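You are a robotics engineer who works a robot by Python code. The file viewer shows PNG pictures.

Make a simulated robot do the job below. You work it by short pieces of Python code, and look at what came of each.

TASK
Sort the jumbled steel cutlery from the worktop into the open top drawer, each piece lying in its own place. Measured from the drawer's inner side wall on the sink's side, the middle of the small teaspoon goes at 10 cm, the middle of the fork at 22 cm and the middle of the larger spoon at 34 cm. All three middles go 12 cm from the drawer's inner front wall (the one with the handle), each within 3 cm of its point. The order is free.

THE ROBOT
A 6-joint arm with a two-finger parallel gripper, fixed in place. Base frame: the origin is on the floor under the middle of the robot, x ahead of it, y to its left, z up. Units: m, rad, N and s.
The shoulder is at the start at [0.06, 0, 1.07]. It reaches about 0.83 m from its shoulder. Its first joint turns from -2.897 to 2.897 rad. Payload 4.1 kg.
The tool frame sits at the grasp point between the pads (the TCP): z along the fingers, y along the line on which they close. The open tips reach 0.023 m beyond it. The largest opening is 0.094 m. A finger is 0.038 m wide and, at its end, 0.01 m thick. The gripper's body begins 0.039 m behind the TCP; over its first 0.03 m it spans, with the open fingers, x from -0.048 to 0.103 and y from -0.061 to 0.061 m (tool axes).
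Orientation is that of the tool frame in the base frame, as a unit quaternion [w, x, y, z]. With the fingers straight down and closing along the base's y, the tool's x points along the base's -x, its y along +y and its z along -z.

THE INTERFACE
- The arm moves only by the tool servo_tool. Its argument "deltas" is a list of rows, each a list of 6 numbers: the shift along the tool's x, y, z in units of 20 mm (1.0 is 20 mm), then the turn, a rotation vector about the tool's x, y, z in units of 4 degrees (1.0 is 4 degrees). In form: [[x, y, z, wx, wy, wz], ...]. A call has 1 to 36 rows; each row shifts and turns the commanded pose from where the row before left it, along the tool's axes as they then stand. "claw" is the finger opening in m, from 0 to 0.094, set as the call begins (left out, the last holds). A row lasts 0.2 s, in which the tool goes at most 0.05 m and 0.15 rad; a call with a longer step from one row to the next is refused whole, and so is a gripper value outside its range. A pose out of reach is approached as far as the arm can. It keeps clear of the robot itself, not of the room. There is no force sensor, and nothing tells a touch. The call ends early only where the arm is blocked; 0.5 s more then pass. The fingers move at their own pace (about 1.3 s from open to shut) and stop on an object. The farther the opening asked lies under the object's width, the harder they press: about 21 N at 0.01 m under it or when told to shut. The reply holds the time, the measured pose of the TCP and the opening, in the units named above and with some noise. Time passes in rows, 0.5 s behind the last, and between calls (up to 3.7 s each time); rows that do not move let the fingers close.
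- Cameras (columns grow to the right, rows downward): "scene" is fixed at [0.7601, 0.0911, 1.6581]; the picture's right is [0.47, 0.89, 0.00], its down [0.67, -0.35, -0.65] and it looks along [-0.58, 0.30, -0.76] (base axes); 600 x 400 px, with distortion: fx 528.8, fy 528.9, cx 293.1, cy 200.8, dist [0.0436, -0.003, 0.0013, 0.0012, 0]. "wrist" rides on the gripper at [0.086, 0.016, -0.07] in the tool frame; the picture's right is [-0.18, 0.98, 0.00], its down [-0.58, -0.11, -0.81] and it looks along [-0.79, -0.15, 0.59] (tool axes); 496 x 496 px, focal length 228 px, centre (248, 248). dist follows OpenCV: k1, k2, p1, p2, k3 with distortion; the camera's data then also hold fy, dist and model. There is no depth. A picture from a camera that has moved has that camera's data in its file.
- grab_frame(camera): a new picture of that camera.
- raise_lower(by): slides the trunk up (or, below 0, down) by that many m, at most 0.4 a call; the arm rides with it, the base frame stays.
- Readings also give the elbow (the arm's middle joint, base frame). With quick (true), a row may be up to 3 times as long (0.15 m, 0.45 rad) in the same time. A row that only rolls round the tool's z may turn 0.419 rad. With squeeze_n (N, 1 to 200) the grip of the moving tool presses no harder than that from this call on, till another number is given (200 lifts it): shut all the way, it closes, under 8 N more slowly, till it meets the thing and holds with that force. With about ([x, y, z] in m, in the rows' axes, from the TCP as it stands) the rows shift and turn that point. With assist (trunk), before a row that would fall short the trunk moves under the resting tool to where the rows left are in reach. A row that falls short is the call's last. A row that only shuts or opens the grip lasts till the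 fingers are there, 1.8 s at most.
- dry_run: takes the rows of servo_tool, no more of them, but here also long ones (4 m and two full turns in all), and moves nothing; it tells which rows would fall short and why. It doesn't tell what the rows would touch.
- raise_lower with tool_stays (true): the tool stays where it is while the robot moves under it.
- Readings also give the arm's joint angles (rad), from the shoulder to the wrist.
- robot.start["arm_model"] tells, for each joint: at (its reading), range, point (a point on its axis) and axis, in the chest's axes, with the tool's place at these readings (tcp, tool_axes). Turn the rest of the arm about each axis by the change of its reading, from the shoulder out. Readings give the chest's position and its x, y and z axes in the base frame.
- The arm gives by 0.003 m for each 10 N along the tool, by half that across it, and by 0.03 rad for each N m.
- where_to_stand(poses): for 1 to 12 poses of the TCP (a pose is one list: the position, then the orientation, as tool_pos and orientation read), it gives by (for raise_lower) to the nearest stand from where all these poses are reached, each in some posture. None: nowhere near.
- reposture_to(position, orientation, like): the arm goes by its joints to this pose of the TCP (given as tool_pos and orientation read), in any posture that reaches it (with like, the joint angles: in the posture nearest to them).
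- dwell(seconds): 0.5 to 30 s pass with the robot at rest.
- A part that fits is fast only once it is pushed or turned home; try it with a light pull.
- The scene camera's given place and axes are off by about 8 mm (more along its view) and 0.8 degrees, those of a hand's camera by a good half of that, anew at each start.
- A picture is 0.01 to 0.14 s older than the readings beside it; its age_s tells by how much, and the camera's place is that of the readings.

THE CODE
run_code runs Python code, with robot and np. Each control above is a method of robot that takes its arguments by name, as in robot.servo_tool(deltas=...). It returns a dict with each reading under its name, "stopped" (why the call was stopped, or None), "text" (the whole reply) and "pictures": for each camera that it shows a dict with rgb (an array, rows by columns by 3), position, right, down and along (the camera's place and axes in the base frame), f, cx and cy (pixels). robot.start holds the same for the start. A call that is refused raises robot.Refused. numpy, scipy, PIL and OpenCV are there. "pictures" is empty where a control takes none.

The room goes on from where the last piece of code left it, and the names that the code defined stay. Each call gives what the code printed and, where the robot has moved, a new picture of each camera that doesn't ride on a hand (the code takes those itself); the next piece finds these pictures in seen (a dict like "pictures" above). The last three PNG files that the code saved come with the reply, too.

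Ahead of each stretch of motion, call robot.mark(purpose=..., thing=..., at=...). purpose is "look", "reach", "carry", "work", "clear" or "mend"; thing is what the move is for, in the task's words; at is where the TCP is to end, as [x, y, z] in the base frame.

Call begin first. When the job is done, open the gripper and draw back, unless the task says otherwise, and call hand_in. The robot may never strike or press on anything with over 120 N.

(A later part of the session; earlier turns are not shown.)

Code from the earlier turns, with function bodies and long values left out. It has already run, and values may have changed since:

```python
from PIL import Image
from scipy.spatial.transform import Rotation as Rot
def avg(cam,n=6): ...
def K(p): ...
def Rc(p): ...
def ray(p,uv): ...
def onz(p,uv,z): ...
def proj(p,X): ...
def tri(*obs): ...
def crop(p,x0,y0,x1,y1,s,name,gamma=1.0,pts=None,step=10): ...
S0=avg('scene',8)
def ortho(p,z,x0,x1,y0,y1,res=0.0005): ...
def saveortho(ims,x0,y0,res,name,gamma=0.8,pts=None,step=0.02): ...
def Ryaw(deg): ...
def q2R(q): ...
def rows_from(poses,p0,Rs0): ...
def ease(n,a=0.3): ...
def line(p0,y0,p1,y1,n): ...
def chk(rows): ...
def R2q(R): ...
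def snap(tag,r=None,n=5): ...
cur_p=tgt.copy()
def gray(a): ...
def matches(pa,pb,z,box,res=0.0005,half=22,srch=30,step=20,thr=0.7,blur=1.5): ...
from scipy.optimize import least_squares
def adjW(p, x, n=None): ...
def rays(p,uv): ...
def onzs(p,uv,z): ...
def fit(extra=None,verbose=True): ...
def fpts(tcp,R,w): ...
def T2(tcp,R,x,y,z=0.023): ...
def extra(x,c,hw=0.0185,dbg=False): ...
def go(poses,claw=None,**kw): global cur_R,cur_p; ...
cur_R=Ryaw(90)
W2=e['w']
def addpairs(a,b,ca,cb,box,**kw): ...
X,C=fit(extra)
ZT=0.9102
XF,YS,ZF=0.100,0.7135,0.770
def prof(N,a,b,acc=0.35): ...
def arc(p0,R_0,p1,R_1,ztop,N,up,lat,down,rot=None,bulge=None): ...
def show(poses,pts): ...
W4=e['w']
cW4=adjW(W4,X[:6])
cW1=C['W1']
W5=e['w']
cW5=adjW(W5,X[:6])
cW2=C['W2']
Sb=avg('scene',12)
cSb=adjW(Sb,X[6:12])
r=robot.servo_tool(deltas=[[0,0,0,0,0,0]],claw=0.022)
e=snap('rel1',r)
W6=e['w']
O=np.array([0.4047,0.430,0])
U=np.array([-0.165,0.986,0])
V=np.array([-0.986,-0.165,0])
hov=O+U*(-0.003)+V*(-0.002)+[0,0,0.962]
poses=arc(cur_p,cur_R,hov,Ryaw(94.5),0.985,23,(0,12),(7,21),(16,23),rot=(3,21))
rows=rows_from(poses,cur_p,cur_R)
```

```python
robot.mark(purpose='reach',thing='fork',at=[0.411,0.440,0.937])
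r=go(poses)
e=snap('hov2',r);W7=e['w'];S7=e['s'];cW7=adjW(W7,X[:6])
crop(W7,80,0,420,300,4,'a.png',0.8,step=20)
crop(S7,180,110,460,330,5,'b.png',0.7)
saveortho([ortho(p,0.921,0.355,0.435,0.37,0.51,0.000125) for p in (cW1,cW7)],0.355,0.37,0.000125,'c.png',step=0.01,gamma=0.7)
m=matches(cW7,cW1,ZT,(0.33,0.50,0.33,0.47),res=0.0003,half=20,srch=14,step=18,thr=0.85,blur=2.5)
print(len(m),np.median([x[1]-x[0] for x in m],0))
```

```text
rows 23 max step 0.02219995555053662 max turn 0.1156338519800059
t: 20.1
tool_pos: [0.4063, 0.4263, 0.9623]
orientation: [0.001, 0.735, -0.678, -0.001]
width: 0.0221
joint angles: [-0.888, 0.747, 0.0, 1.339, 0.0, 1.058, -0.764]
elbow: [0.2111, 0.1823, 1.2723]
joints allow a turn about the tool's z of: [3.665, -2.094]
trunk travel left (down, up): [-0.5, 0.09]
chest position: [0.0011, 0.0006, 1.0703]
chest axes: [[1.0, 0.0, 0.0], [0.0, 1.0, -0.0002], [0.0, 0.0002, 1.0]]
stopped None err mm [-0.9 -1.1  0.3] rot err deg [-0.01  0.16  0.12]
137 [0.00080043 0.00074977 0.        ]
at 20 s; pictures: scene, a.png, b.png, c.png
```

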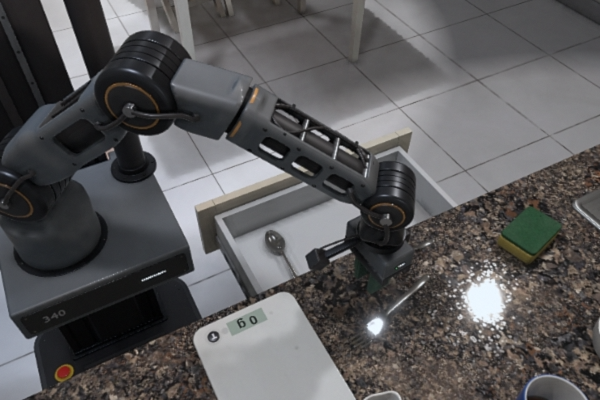

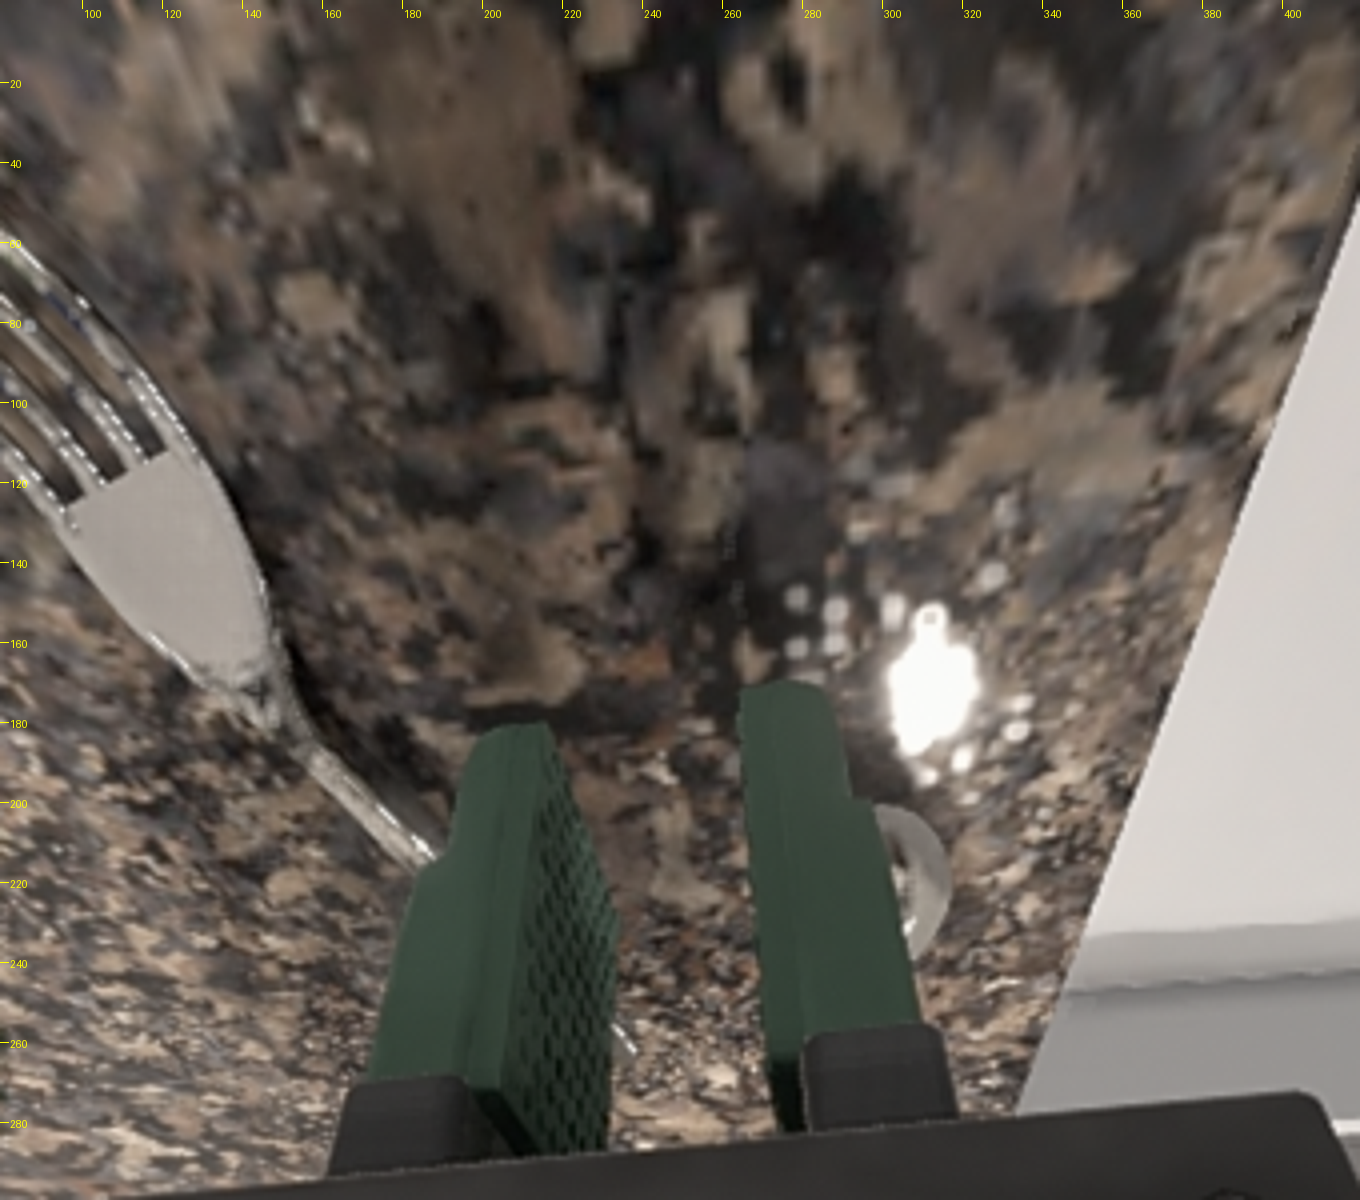

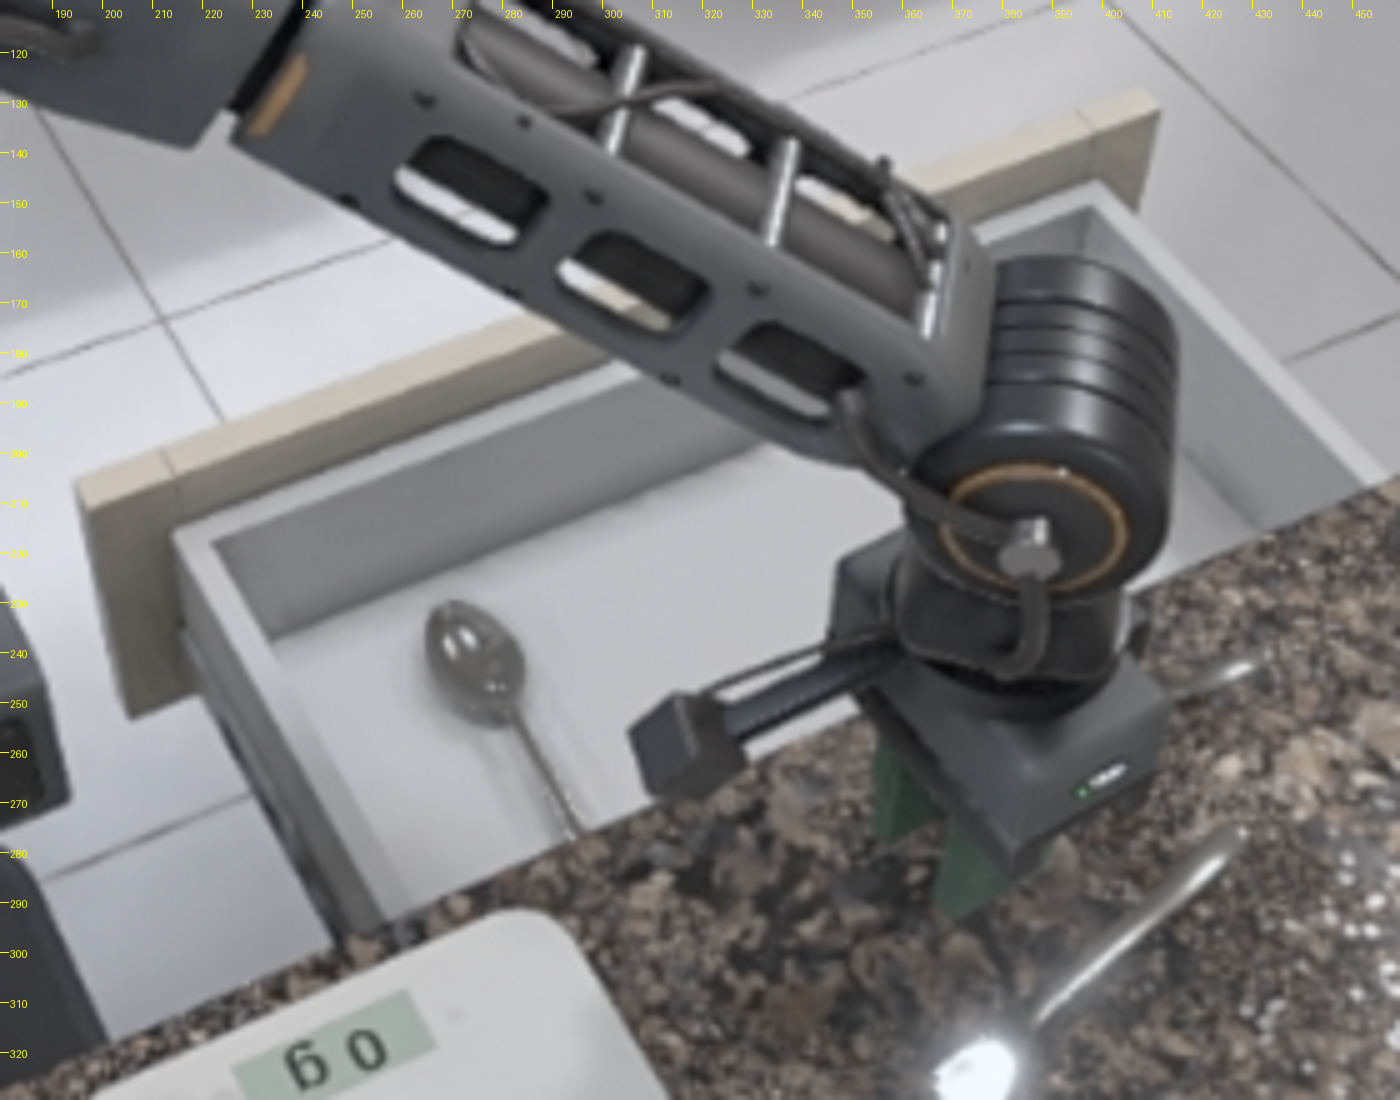

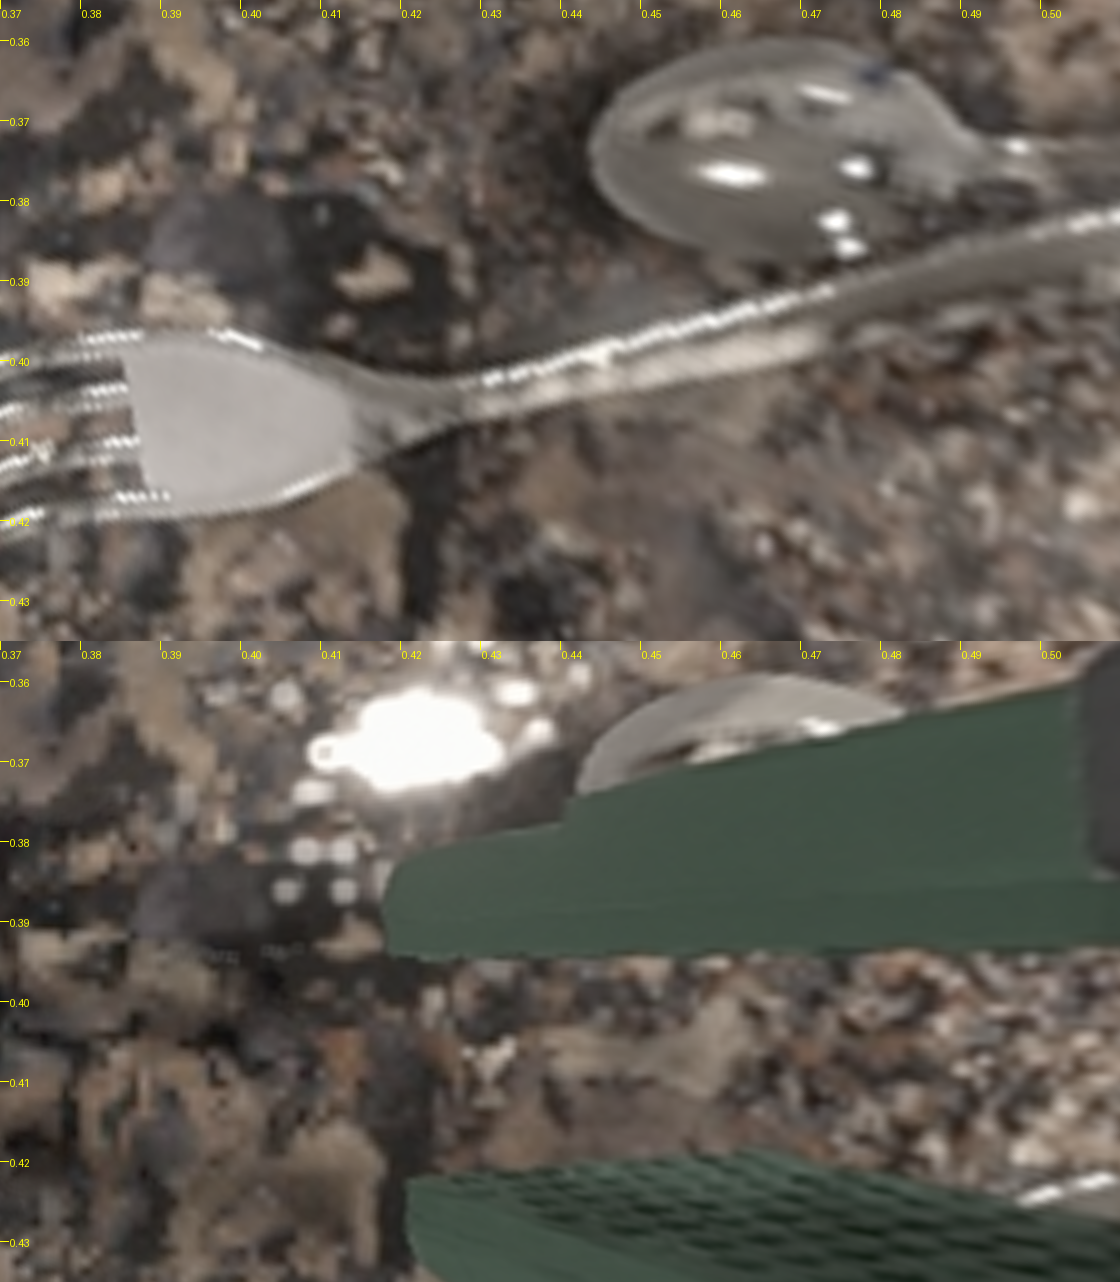

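```python
S7=avg('scene',10);cS7=adjW(S7,X[6:12]);W7=avg('wrist',6);cW7=adjW(W7,X[:6])
for z,nm in ((0.914,'a.png'),(0.921,'b.png')):
    saveortho([ortho(p,z,0.39,0.50,0.32,0.58,0.0002) for p in (cW7,cS7)],0.39,0.32,0.0002,nm,step=0.01,gamma=0.7)
d=np.abs(S7['rgb']-S0['rgb']).max(2)
Image.fromarray(np.vstack([S7['rgb'],np.repeat(np.clip(d*4,0,255)[...,None],3,2)]).astype(np.uint8)).resize((1200,1600)).save('c.png')
```

```text
at 20 s; pictures: a.png, b.png, c.png
```

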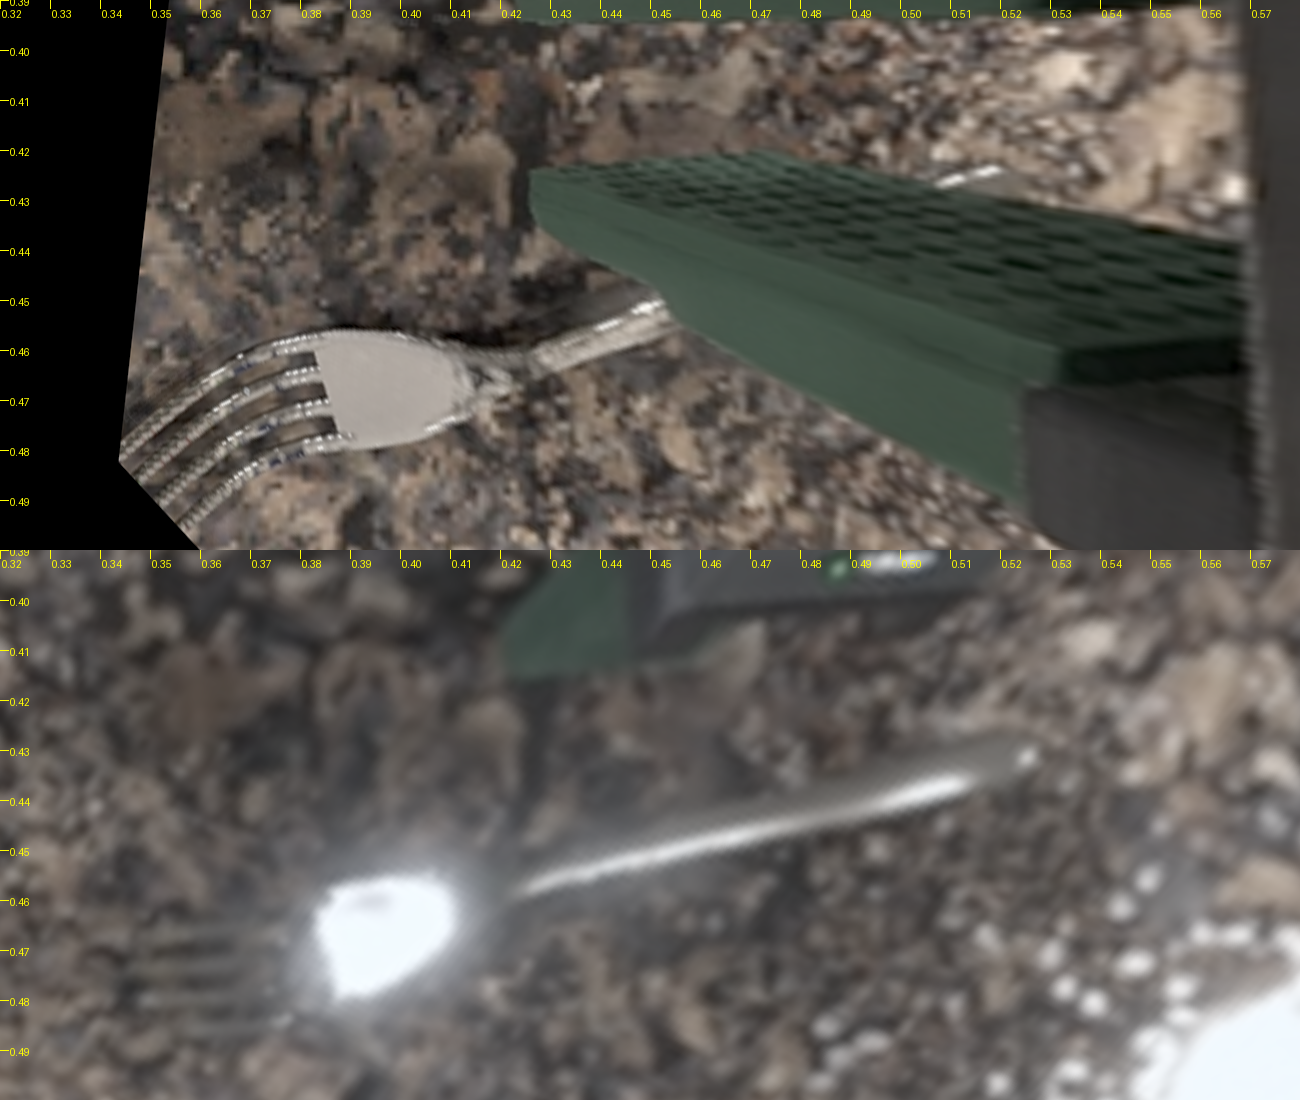

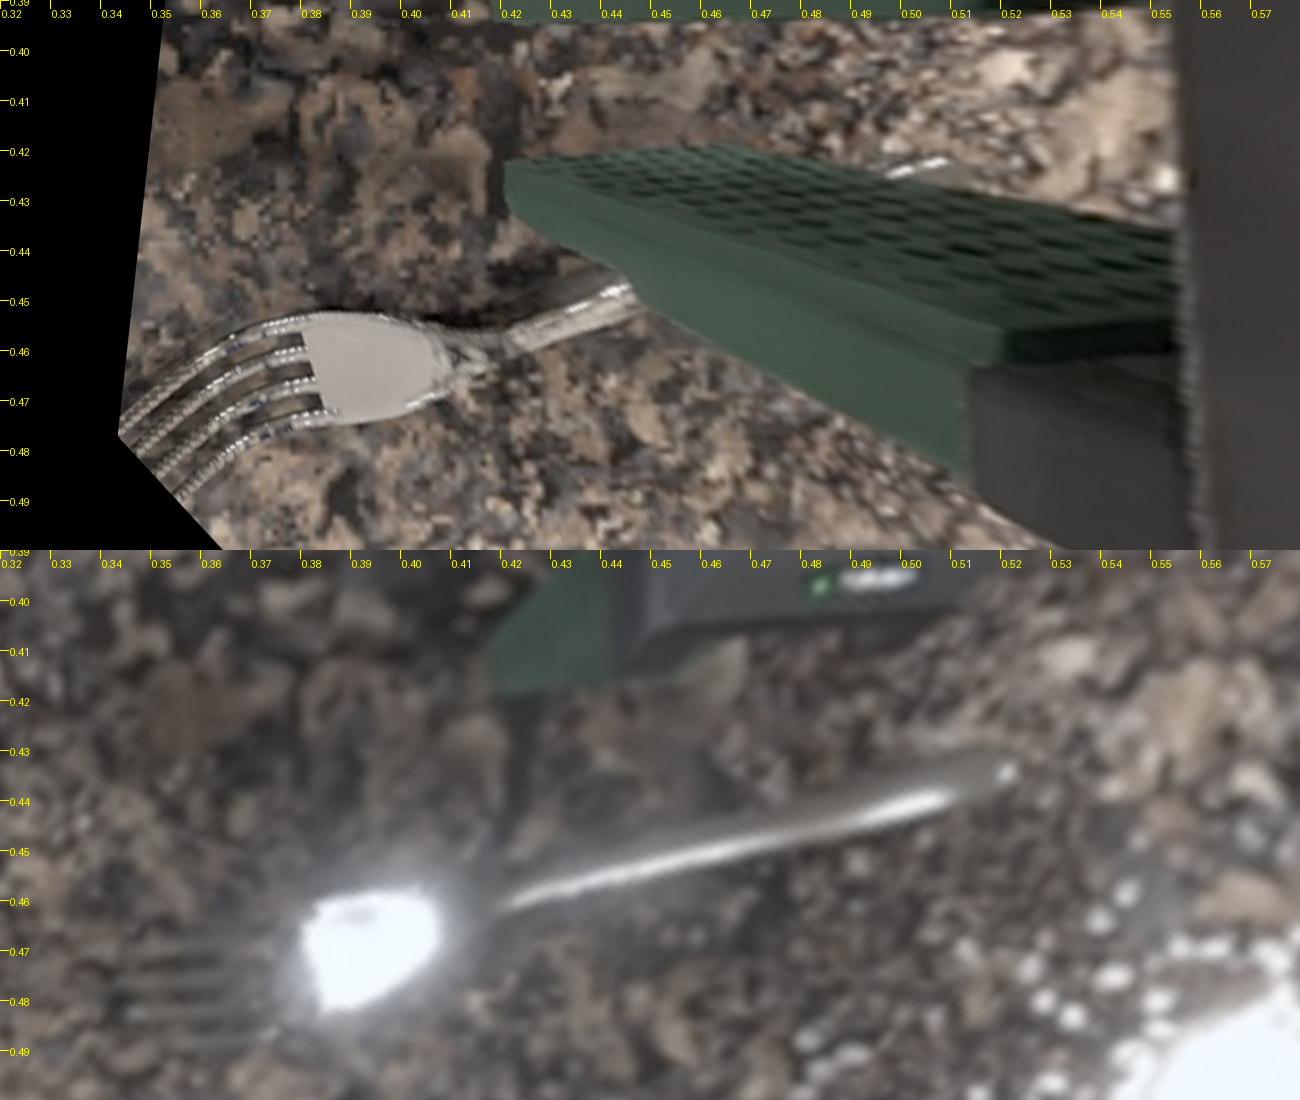

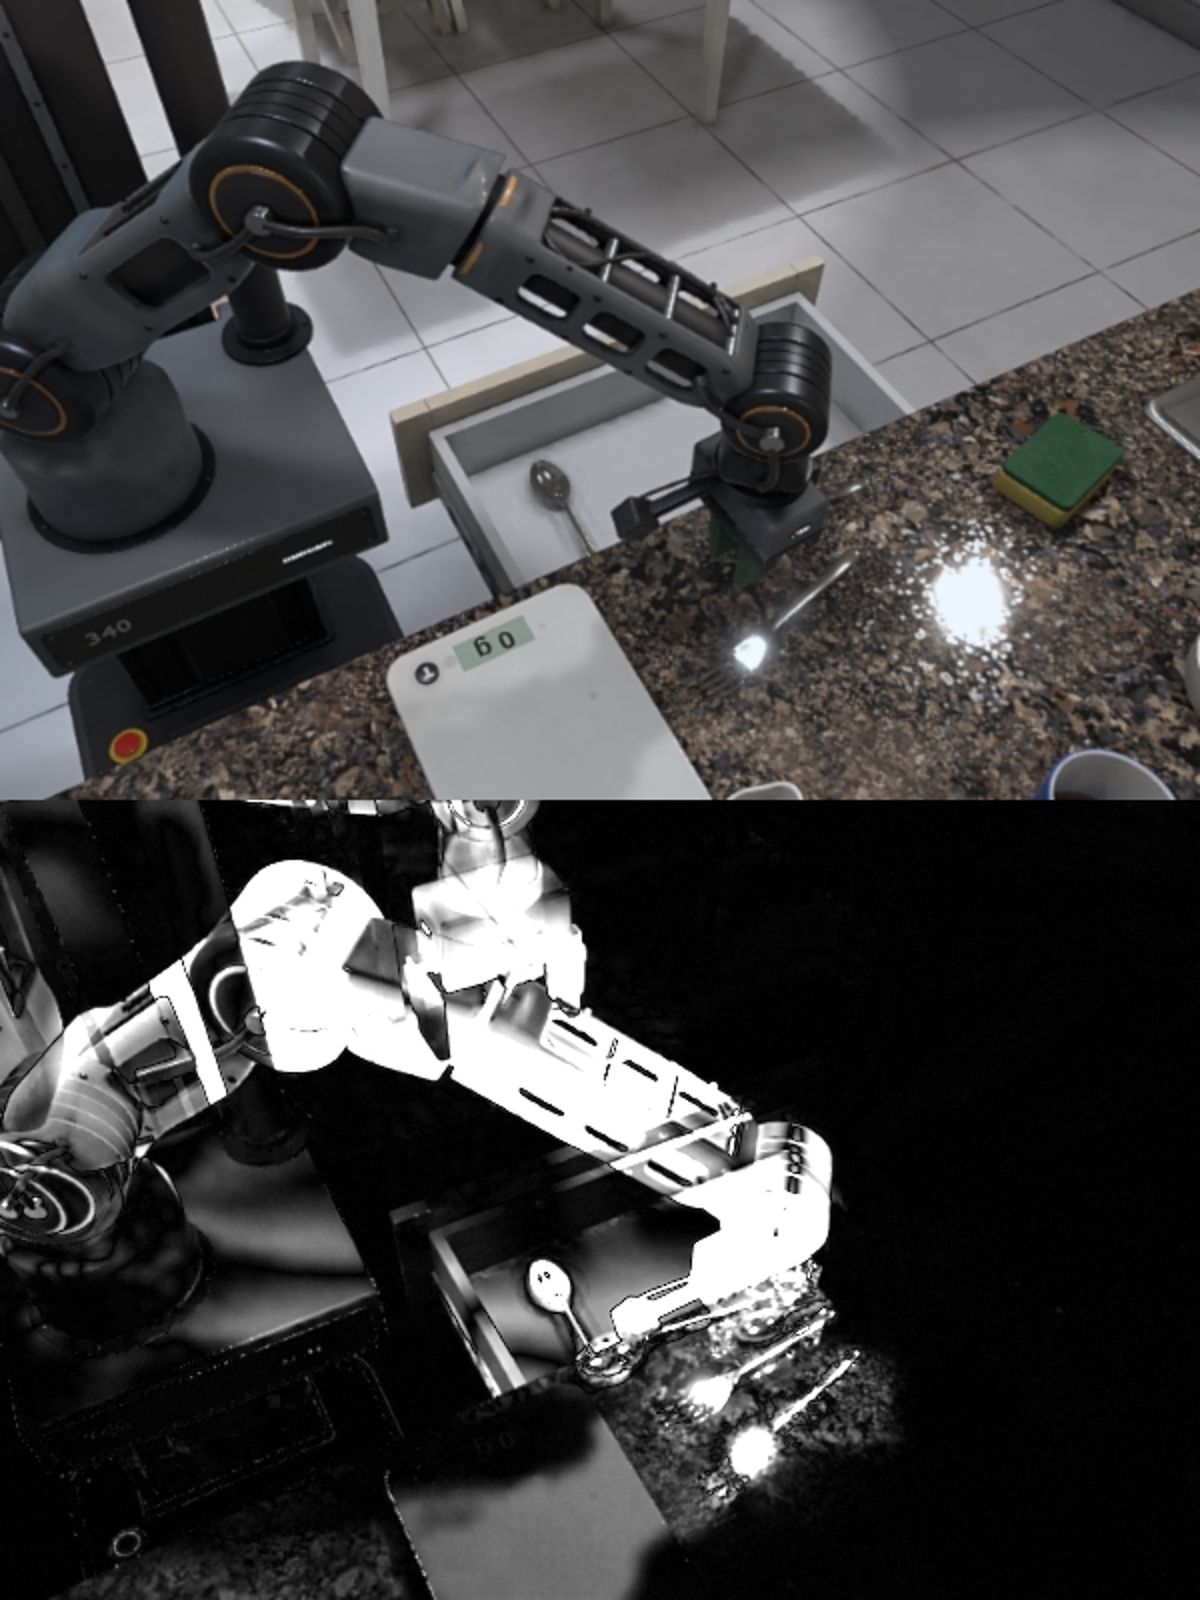

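```python
g2=np.array([0.4542,0.4398,0.9372])
robot.mark(purpose='reach',thing='fork',at=g2.tolist())
poses=arc(cur_p,cur_R,g2,Ryaw(104.7),0.962,10,(0,1),(0,7),(4,10))
show(poses,[(0,-0.02,0.023)])
r=go(poses,claw=0.03)
e=snap('g2',r);W8=e['w'];S8=e['s'];cW8=adjW(W8,X[:6])
crop(W8,80,0,420,300,4,'a.png',0.8,step=20)
crop(S8,320,220,460,350,8,'b.png',0.7)
```

```text
0 [0.409 0.428 0.962] [[0.429, 0.43, 0.939]]
1 [0.417 0.43  0.962] [[0.436, 0.432, 0.939]]
2 [0.426 0.432 0.962] [[0.446, 0.435, 0.939]]
3 [0.435 0.435 0.962] [[0.455, 0.438, 0.939]]
4 [0.445 0.437 0.96 ] [[0.464, 0.442, 0.937]]
5 [0.452 0.439 0.955] [[0.471, 0.444, 0.932]]
6 [0.454 0.44  0.95 ] [[0.474, 0.445, 0.927]]
7 [0.454 0.44  0.944] [[0.474, 0.445, 0.921]]
8 [0.454 0.44  0.939] [[0.474, 0.445, 0.916]]
9 [0.454 0.44  0.937] [[0.474, 0.445, 0.914]]
rows 10 max step 0.009853205236277151 max turn 0.03209429361077709
t: 22.4
tool_pos: [0.4548, 0.4403, 0.9388]
orientation: [0.0, 0.792, -0.611, -0.002]
width: 0.03
joint angles: [-0.84, 0.925, 0.0, 1.098, 0.002, 1.121, -0.99]
elbow: [0.2419, 0.2009, 1.2298]
joints allow a turn about the tool's z of: [4.014, -1.92]
trunk travel left (down, up): [-0.5, 0.09]
chest position: [0.0011, 0.0006, 1.0703]
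chest axes: [[1.0, 0.0, 0.0], [0.0, 1.0, -0.0002], [0.0, 0.0002, 1.0]]
stopped None err mm [0.6 0.5 1.6] rot err deg [0.14 0.18 0.  ]
at 22 s; pictures: scene, a.png, b.png
```

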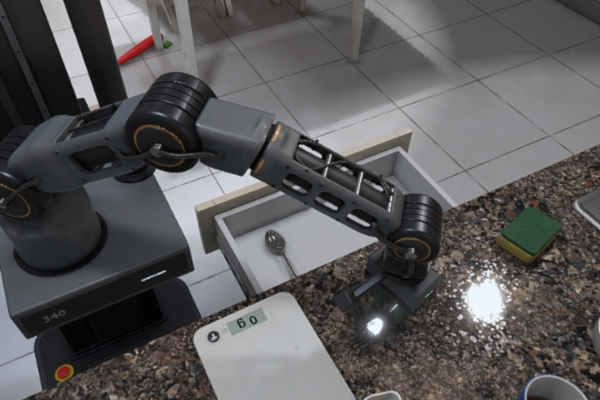

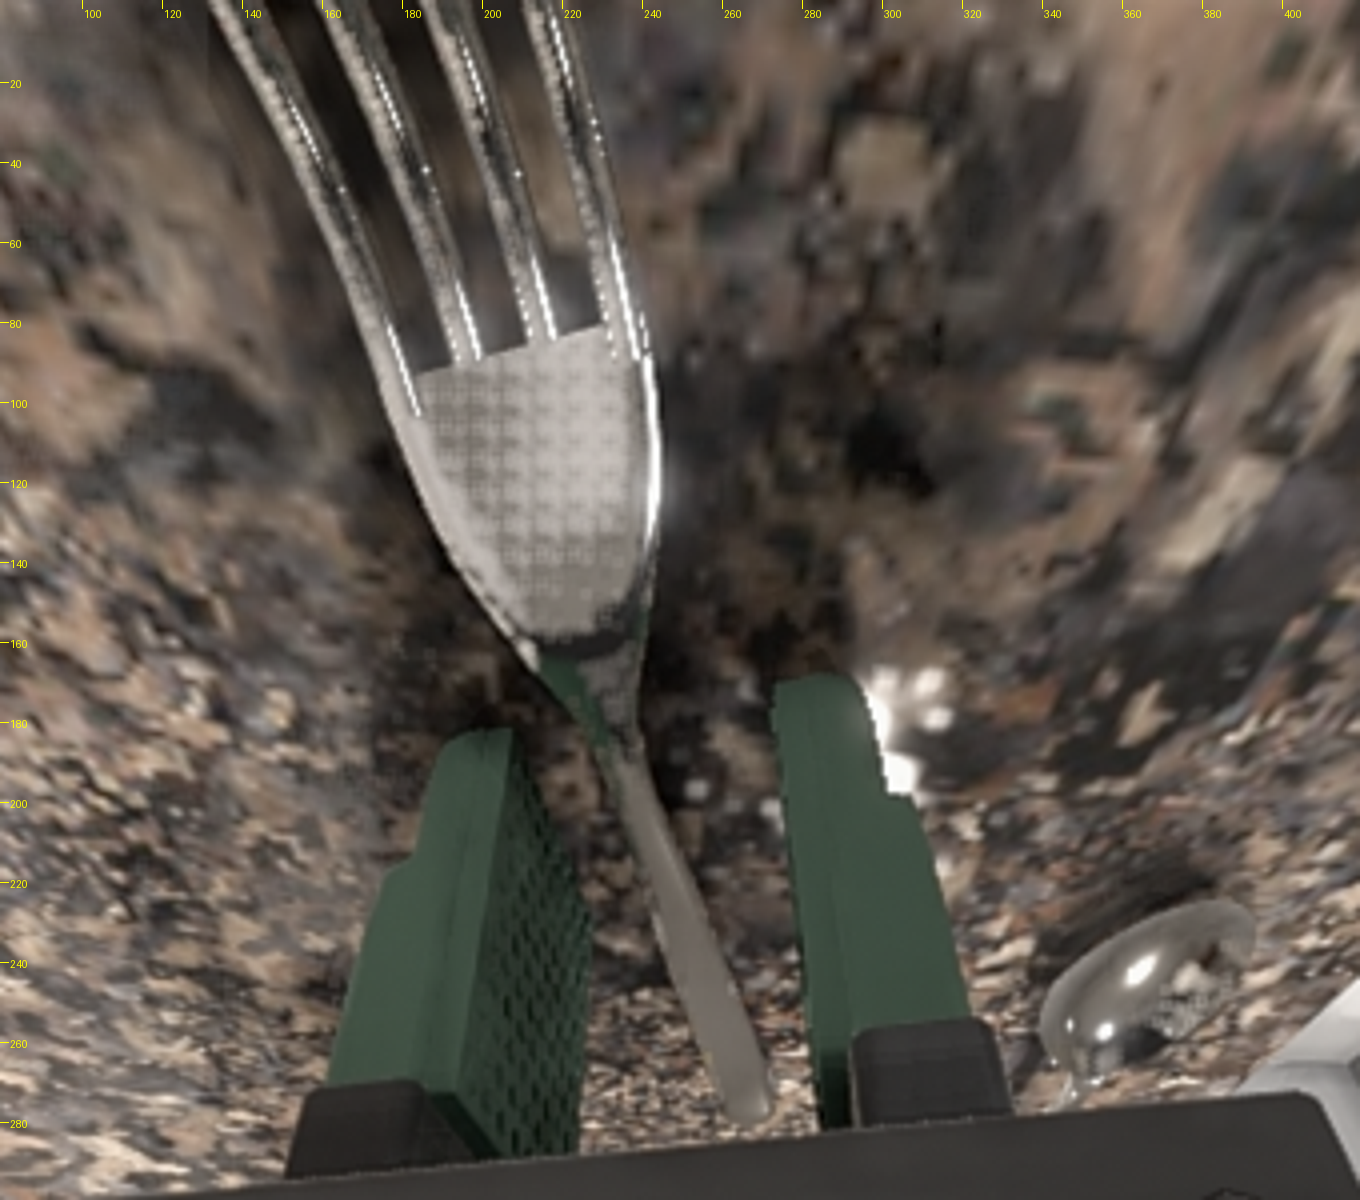

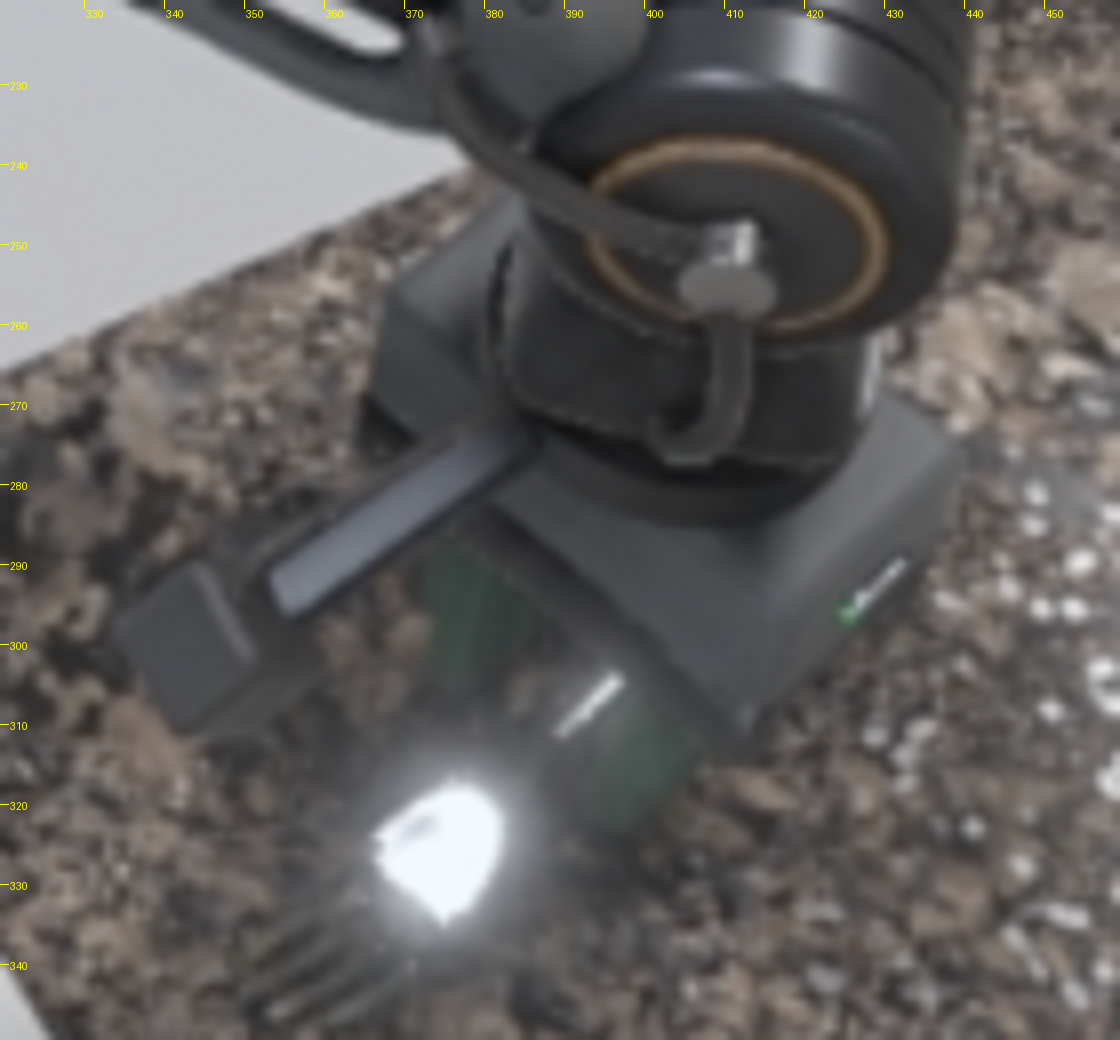

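```python
def relh(cw,box):
    m=matches(cw,cW1,ZT,box,res=0.0003,half=20,srch=16,step=14,thr=0.85,blur=2.5)
    ua=np.array([x[3] for x in m]);Xb=np.array([x[1] for x in m])
    def f(x):
        q=dict(cw);q['position']=cw['position']+x[:3]
        P=onzs(q,ua,ZT);P=(P-q['position'])@Rot.from_rotvec([0,0,x[3]]).as_matrix().T+q['position']
        return ((P-Xb)[:,:2]/0.0003).ravel()
    s=least_squares(f,np.zeros(4),loss='soft_l1',x_scale=0.001);print(len(m),'offset mm',(s.x*1000).round(2),np.median(np.abs(s.fun)));return s.x
relh(cW8,(0.37,0.55,0.35,0.50));relh(cW7,(0.33,0.50,0.33,0.47));relh(adjW(W2,X[:6]),(0.34,0.50,0.32,0.46))
print(tri((cW8,(236,199)),(cS7,(388,311))), tri((cW8,(207,86)),(cW7,(109,118.5))))
```

```text
396 offset mm [-1.48  0.78  1.88  0.6 ] 0.17391310197493554
229 offset mm [ 0.19  0.55  0.91 -7.59] 0.1858565287668479
358 offset mm [0.34 0.02 2.43 1.04] 0.16911190673679632
(array([0.45971419, 0.42324224, 0.92613126]), [2.08273433626783e-05, 2.0827343362819157e-05]) (array([0.47170647, 0.38657042, 0.90762322]), [0.0005981135284446041, 0.0005981135284445379])
at 22 s; pictures: none, as the robot has not moved
```

```python
g2=cur_p+cur_R@np.array([0,-0.0018,0.0027])
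r=go([(cur_p+(g2-cur_p)*0.6,cur_R),(g2,cur_R)])
r=robot.servo_tool(deltas=[[0,0,0,0,0,0]],claw=0.0);print(r['text'])
e=snap('g2c',r);W9=e['w'];zg2=r['tool_pos'][2]
crop(W9,80,0,420,300,4,'a.png',0.8,step=20)
relh(adjW(W9,X[:6]),(0.37,0.55,0.35,0.50))
```

```text
rows 2 max step 0.0019469976887506182 max turn 0.0
t: 23.1
tool_pos: [0.454, 0.4389, 0.934]
orientation: [0.0, 0.792, -0.611, -0.002]
width: 0.03
joint angles: [-0.84, 0.934, 0.0, 1.093, 0.002, 1.115, -0.99]
elbow: [0.2396, 0.204, 1.2276]
joints allow a turn about the tool's z of: [4.014, -1.92]
trunk travel left (down, up): [-0.5, 0.09]
chest position: [0.0011, 0.0006, 1.0703]
chest axes: [[1.0, 0.0, 0.0], [0.0, 1.0, -0.0001], [0.0, 0.0001, 1.0]]
stopped None err mm [-1.9 -1.4 -0.5] rot err deg [0.14 0.18 0.  ]
t: 24.1
tool_pos: [0.4545, 0.4408, 0.9349]
orientation: [0.001, 0.792, -0.611, -0.001]
width: 0.0071
joint angles: [-0.84, 0.934, 0.0, 1.091, 0.002, 1.119, -0.99]
elbow: [0.2396, 0.204, 1.2276]
joints allow a turn about the tool's z of: [4.014, -1.92]
trunk travel left (down, up): [-0.5, 0.09]
chest position: [0.0011, 0.0006, 1.0703]
chest axes: [[1.0, 0.0, 0.0], [0.0, 1.0, -0.0002], [0.0, 0.0002, 1.0]]
399 offset mm [-1.25  0.5   1.1   0.27] 0.1585982319934898
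at 24 s; pictures: scene, a.png
```

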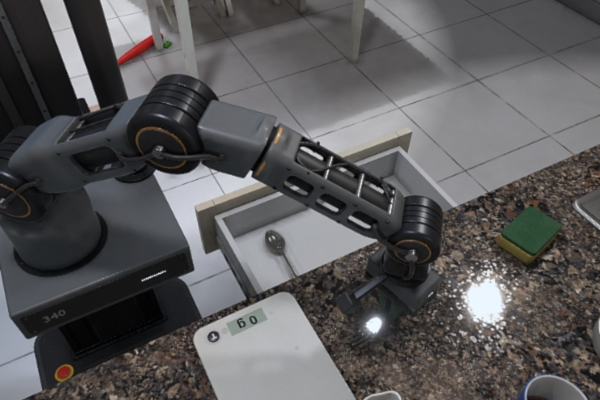

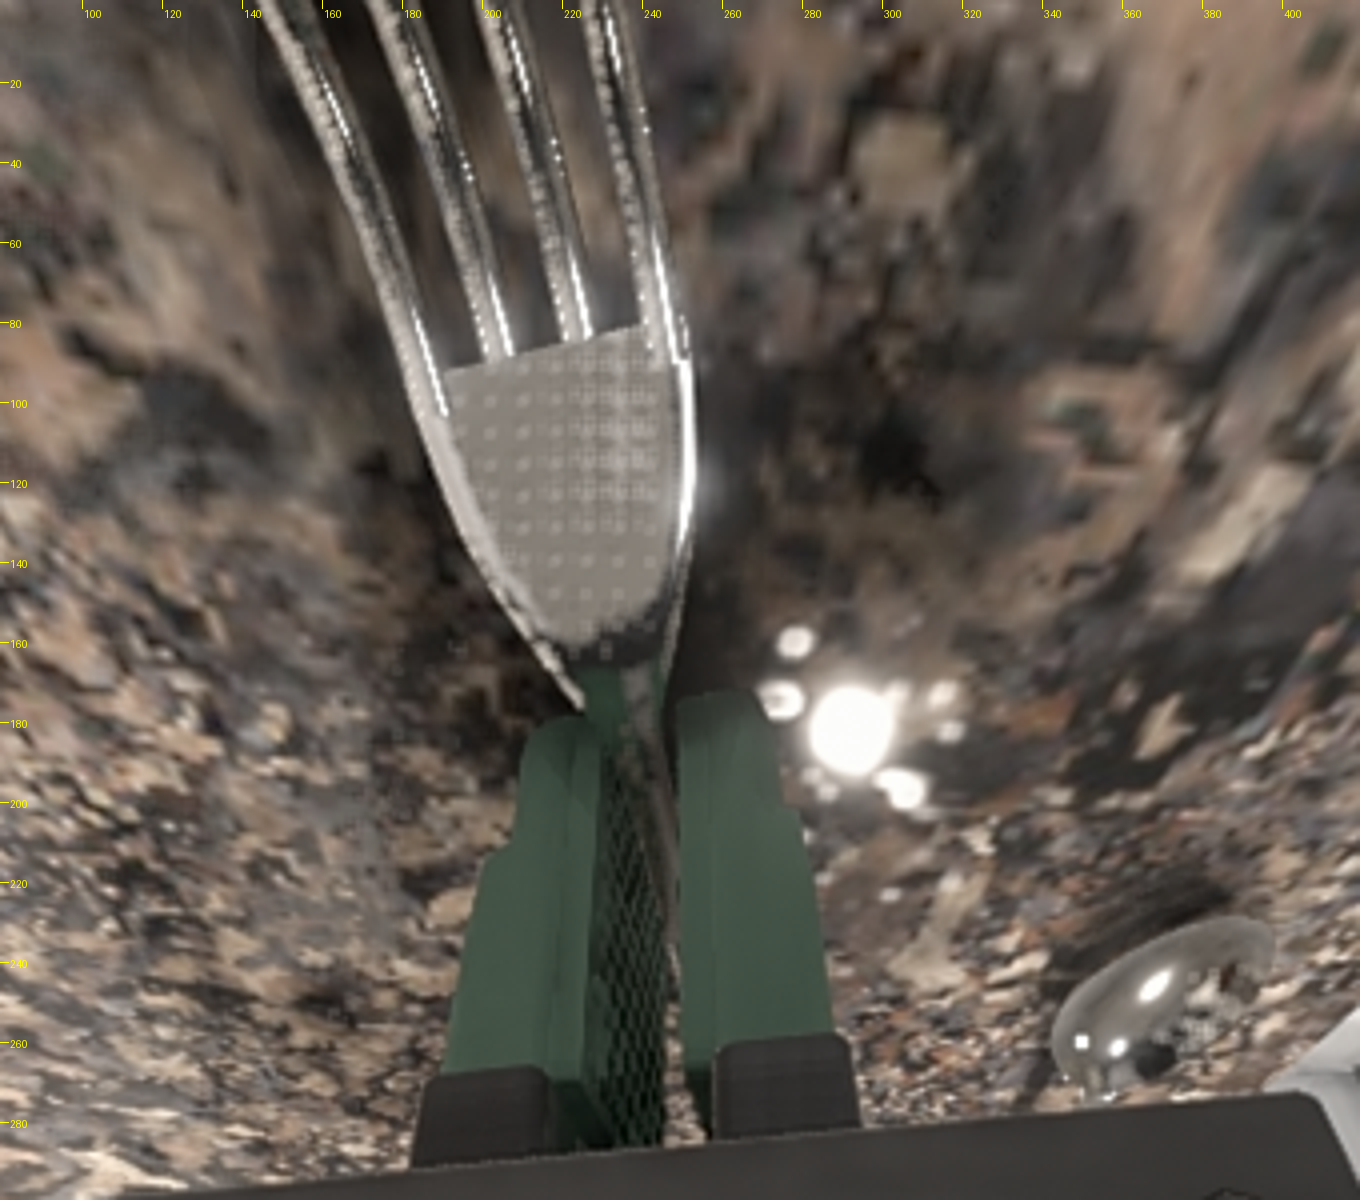

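```python
dz=(W9['position'][2]+0.0011)-(W2['position'][2]+0.00243);print('dz vs first grasp',dz)
p2=np.array([XF+0.125,YS-0.22,0.7968-0.001+dz])
poses=arc(cur_p,cur_R,p2,Ryaw(0),0.98,30,(0,6),(2,19),(15,30),bulge=([-0.010,0,0],(4,16),(22,29)))
show(poses,[(0.100,0,0.008),(-0.091,0,0.026),(0.105,0.016,-0.05)])
rows=rows_from(poses,cur_p,cur_R);chk(rows);print(robot.dry_run(deltas=rows)['text'])
```

```text
dz vs first grasp -0.003029999999999644
0 [0.456 0.44  0.937] [[0.481, 0.344, 0.929], [0.433, 0.528, 0.911], [0.467, 0.335, 0.987]]
1 [0.456 0.44  0.947] [[0.481, 0.344, 0.939], [0.433, 0.528, 0.921], [0.467, 0.335, 0.997]]
2 [0.454 0.441 0.957] [[0.478, 0.343, 0.949], [0.433, 0.529, 0.931], [0.464, 0.335, 1.007]]
3 [0.449 0.442 0.968] [[0.467, 0.344, 0.96], [0.432, 0.531, 0.942], [0.452, 0.336, 1.018]]
4 [0.439 0.444 0.977] [[0.447, 0.345, 0.969], [0.431, 0.535, 0.951], [0.431, 0.338, 1.027]]
5 [0.424 0.447 0.98 ] [[0.419, 0.348, 0.972], [0.428, 0.538, 0.954], [0.403, 0.343, 1.03]]
6 [0.406 0.451 0.98 ] [[0.388, 0.353, 0.972], [0.422, 0.541, 0.954], [0.371, 0.351, 1.03]]
7 [0.386 0.456 0.98 ] [[0.354, 0.361, 0.972], [0.414, 0.542, 0.954], [0.338, 0.361, 1.03]]
8 [0.365 0.46  0.98 ] [[0.322, 0.37, 0.972], [0.405, 0.542, 0.954], [0.305, 0.373, 1.03]]
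9 [0.345 0.465 0.98 ] [[0.289, 0.382, 0.972], [0.396, 0.54, 0.954], [0.273, 0.386, 1.03]]
10 [0.325 0.469 0.98 ] [[0.258, 0.394, 0.972], [0.385, 0.537, 0.954], [0.243, 0.401, 1.03]]
11 [0.304 0.474 0.98 ] [[0.229, 0.408, 0.972], [0.373, 0.533, 0.954], [0.214, 0.417, 1.03]]
12 [0.284 0.478 0.98 ] [[0.2, 0.424, 0.972], [0.361, 0.527, 0.954], [0.187, 0.434, 1.03]]
13 [0.264 0.482 0.98 ] [[0.174, 0.44, 0.972], [0.347, 0.521, 0.954], [0.163, 0.452, 1.03]]
14 [0.247 0.486 0.98 ] [[0.151, 0.456, 0.972], [0.333, 0.513, 0.954], [0.142, 0.47, 1.03]]
15 [0.232 0.49  0.978] [[0.134, 0.472, 0.97], [0.322, 0.505, 0.952], [0.126, 0.487, 1.028]]
16 [0.222 0.492 0.972] [[0.122, 0.484, 0.964], [0.313, 0.499, 0.946], [0.116, 0.5, 1.022]]
17 [0.216 0.493 0.962] [[0.116, 0.492, 0.954], [0.307, 0.495, 0.936], [0.111, 0.507, 1.012]]
18 [0.215 0.494 0.947] [[0.115, 0.494, 0.939], [0.306, 0.494, 0.921], [0.11, 0.51, 0.997]]
19 [0.215 0.494 0.93 ] [[0.115, 0.494, 0.922], [0.306, 0.494, 0.904], [0.11, 0.51, 0.98]]
20 [0.215 0.494 0.913] [[0.115, 0.494, 0.905], [0.306, 0.494, 0.887], [0.11, 0.51, 0.963]]
21 [0.215 0.494 0.895] [[0.115, 0.494, 0.887], [0.306, 0.494, 0.869], [0.11, 0.51, 0.945]]
22 [0.215 0.494 0.878] [[0.115, 0.494, 0.87], [0.306, 0.494, 0.852], [0.11, 0.51, 0.928]]
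23 [0.217 0.494 0.86 ] [[0.117, 0.494, 0.852], [0.308, 0.494, 0.834], [0.112, 0.51, 0.91]]
24 [0.219 0.494 0.842] [[0.119, 0.494, 0.834], [0.31, 0.494, 0.816], [0.114, 0.51, 0.892]]
25 [0.221 0.494 0.825] [[0.121, 0.494, 0.817], [0.312, 0.494, 0.799], [0.116, 0.51, 0.875]]
26 [0.223 0.494 0.811] [[0.123, 0.494, 0.803], [0.314, 0.494, 0.785], [0.118, 0.51, 0.861]]
27 [0.225 0.494 0.8  ] [[0.125, 0.494, 0.792], [0.316, 0.494, 0.774], [0.12, 0.51, 0.85]]
28 [0.225 0.494 0.794] [[0.125, 0.494, 0.786], [0.316, 0.494, 0.768], [0.12, 0.51, 0.844]]
29 [0.225 0.494 0.793] [[0.125, 0.494, 0.785], [0.316, 0.494, 0.767], [0.12, 0.51, 0.843]]
rows 30 max step 0.020798983193005976 max turn 0.13565114064209086
every row is in reach
at 24 s; pictures: scene
```

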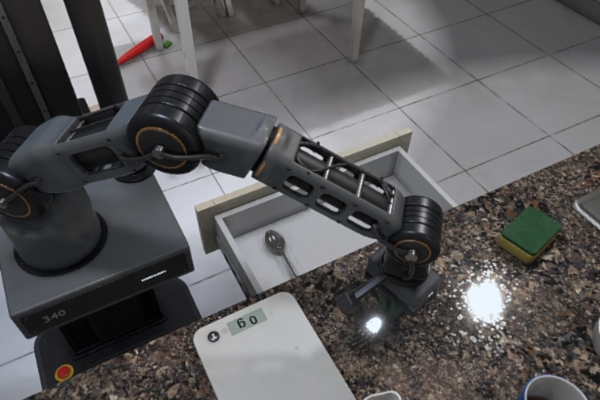

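```python
robot.mark(purpose='carry',thing='fork',at=p2.round(4).tolist())
r=go(poses)
e=snap('p2',r);W10=e['w'];S10=e['s']
crop(W10,0,0,496,300,3,'a.png',1.0,step=20)
crop(S10,180,110,460,330,5,'b.png',0.7)
```

```text
rows 30 max step 0.020798983193005976 max turn 0.13565114064209086
t: 30.4
tool_pos: [0.2258, 0.4935, 0.7928]
orientation: [0.0, -0.002, 1.0, 0.001]
width: 0.0071
joint angles: [-1.246, 0.993, 0.0, 1.471, 0.002, 0.675, 1.241]
elbow: [0.15, 0.2693, 1.2091]
joints allow a turn about the tool's z of: [1.745, -4.189]
trunk travel left (down, up): [-0.5, 0.09]
chest position: [0.0011, 0.0006, 1.0703]
chest axes: [[1.0, 0.0, 0.0], [0.0, 1.0, -0.0002], [0.0, 0.0002, 1.0]]
stopped None err mm [ 0.8 -0.   0. ] rot err deg [ 0.11 -0.    0.23]
at 30 s; pictures: scene, a.png, b.png
```

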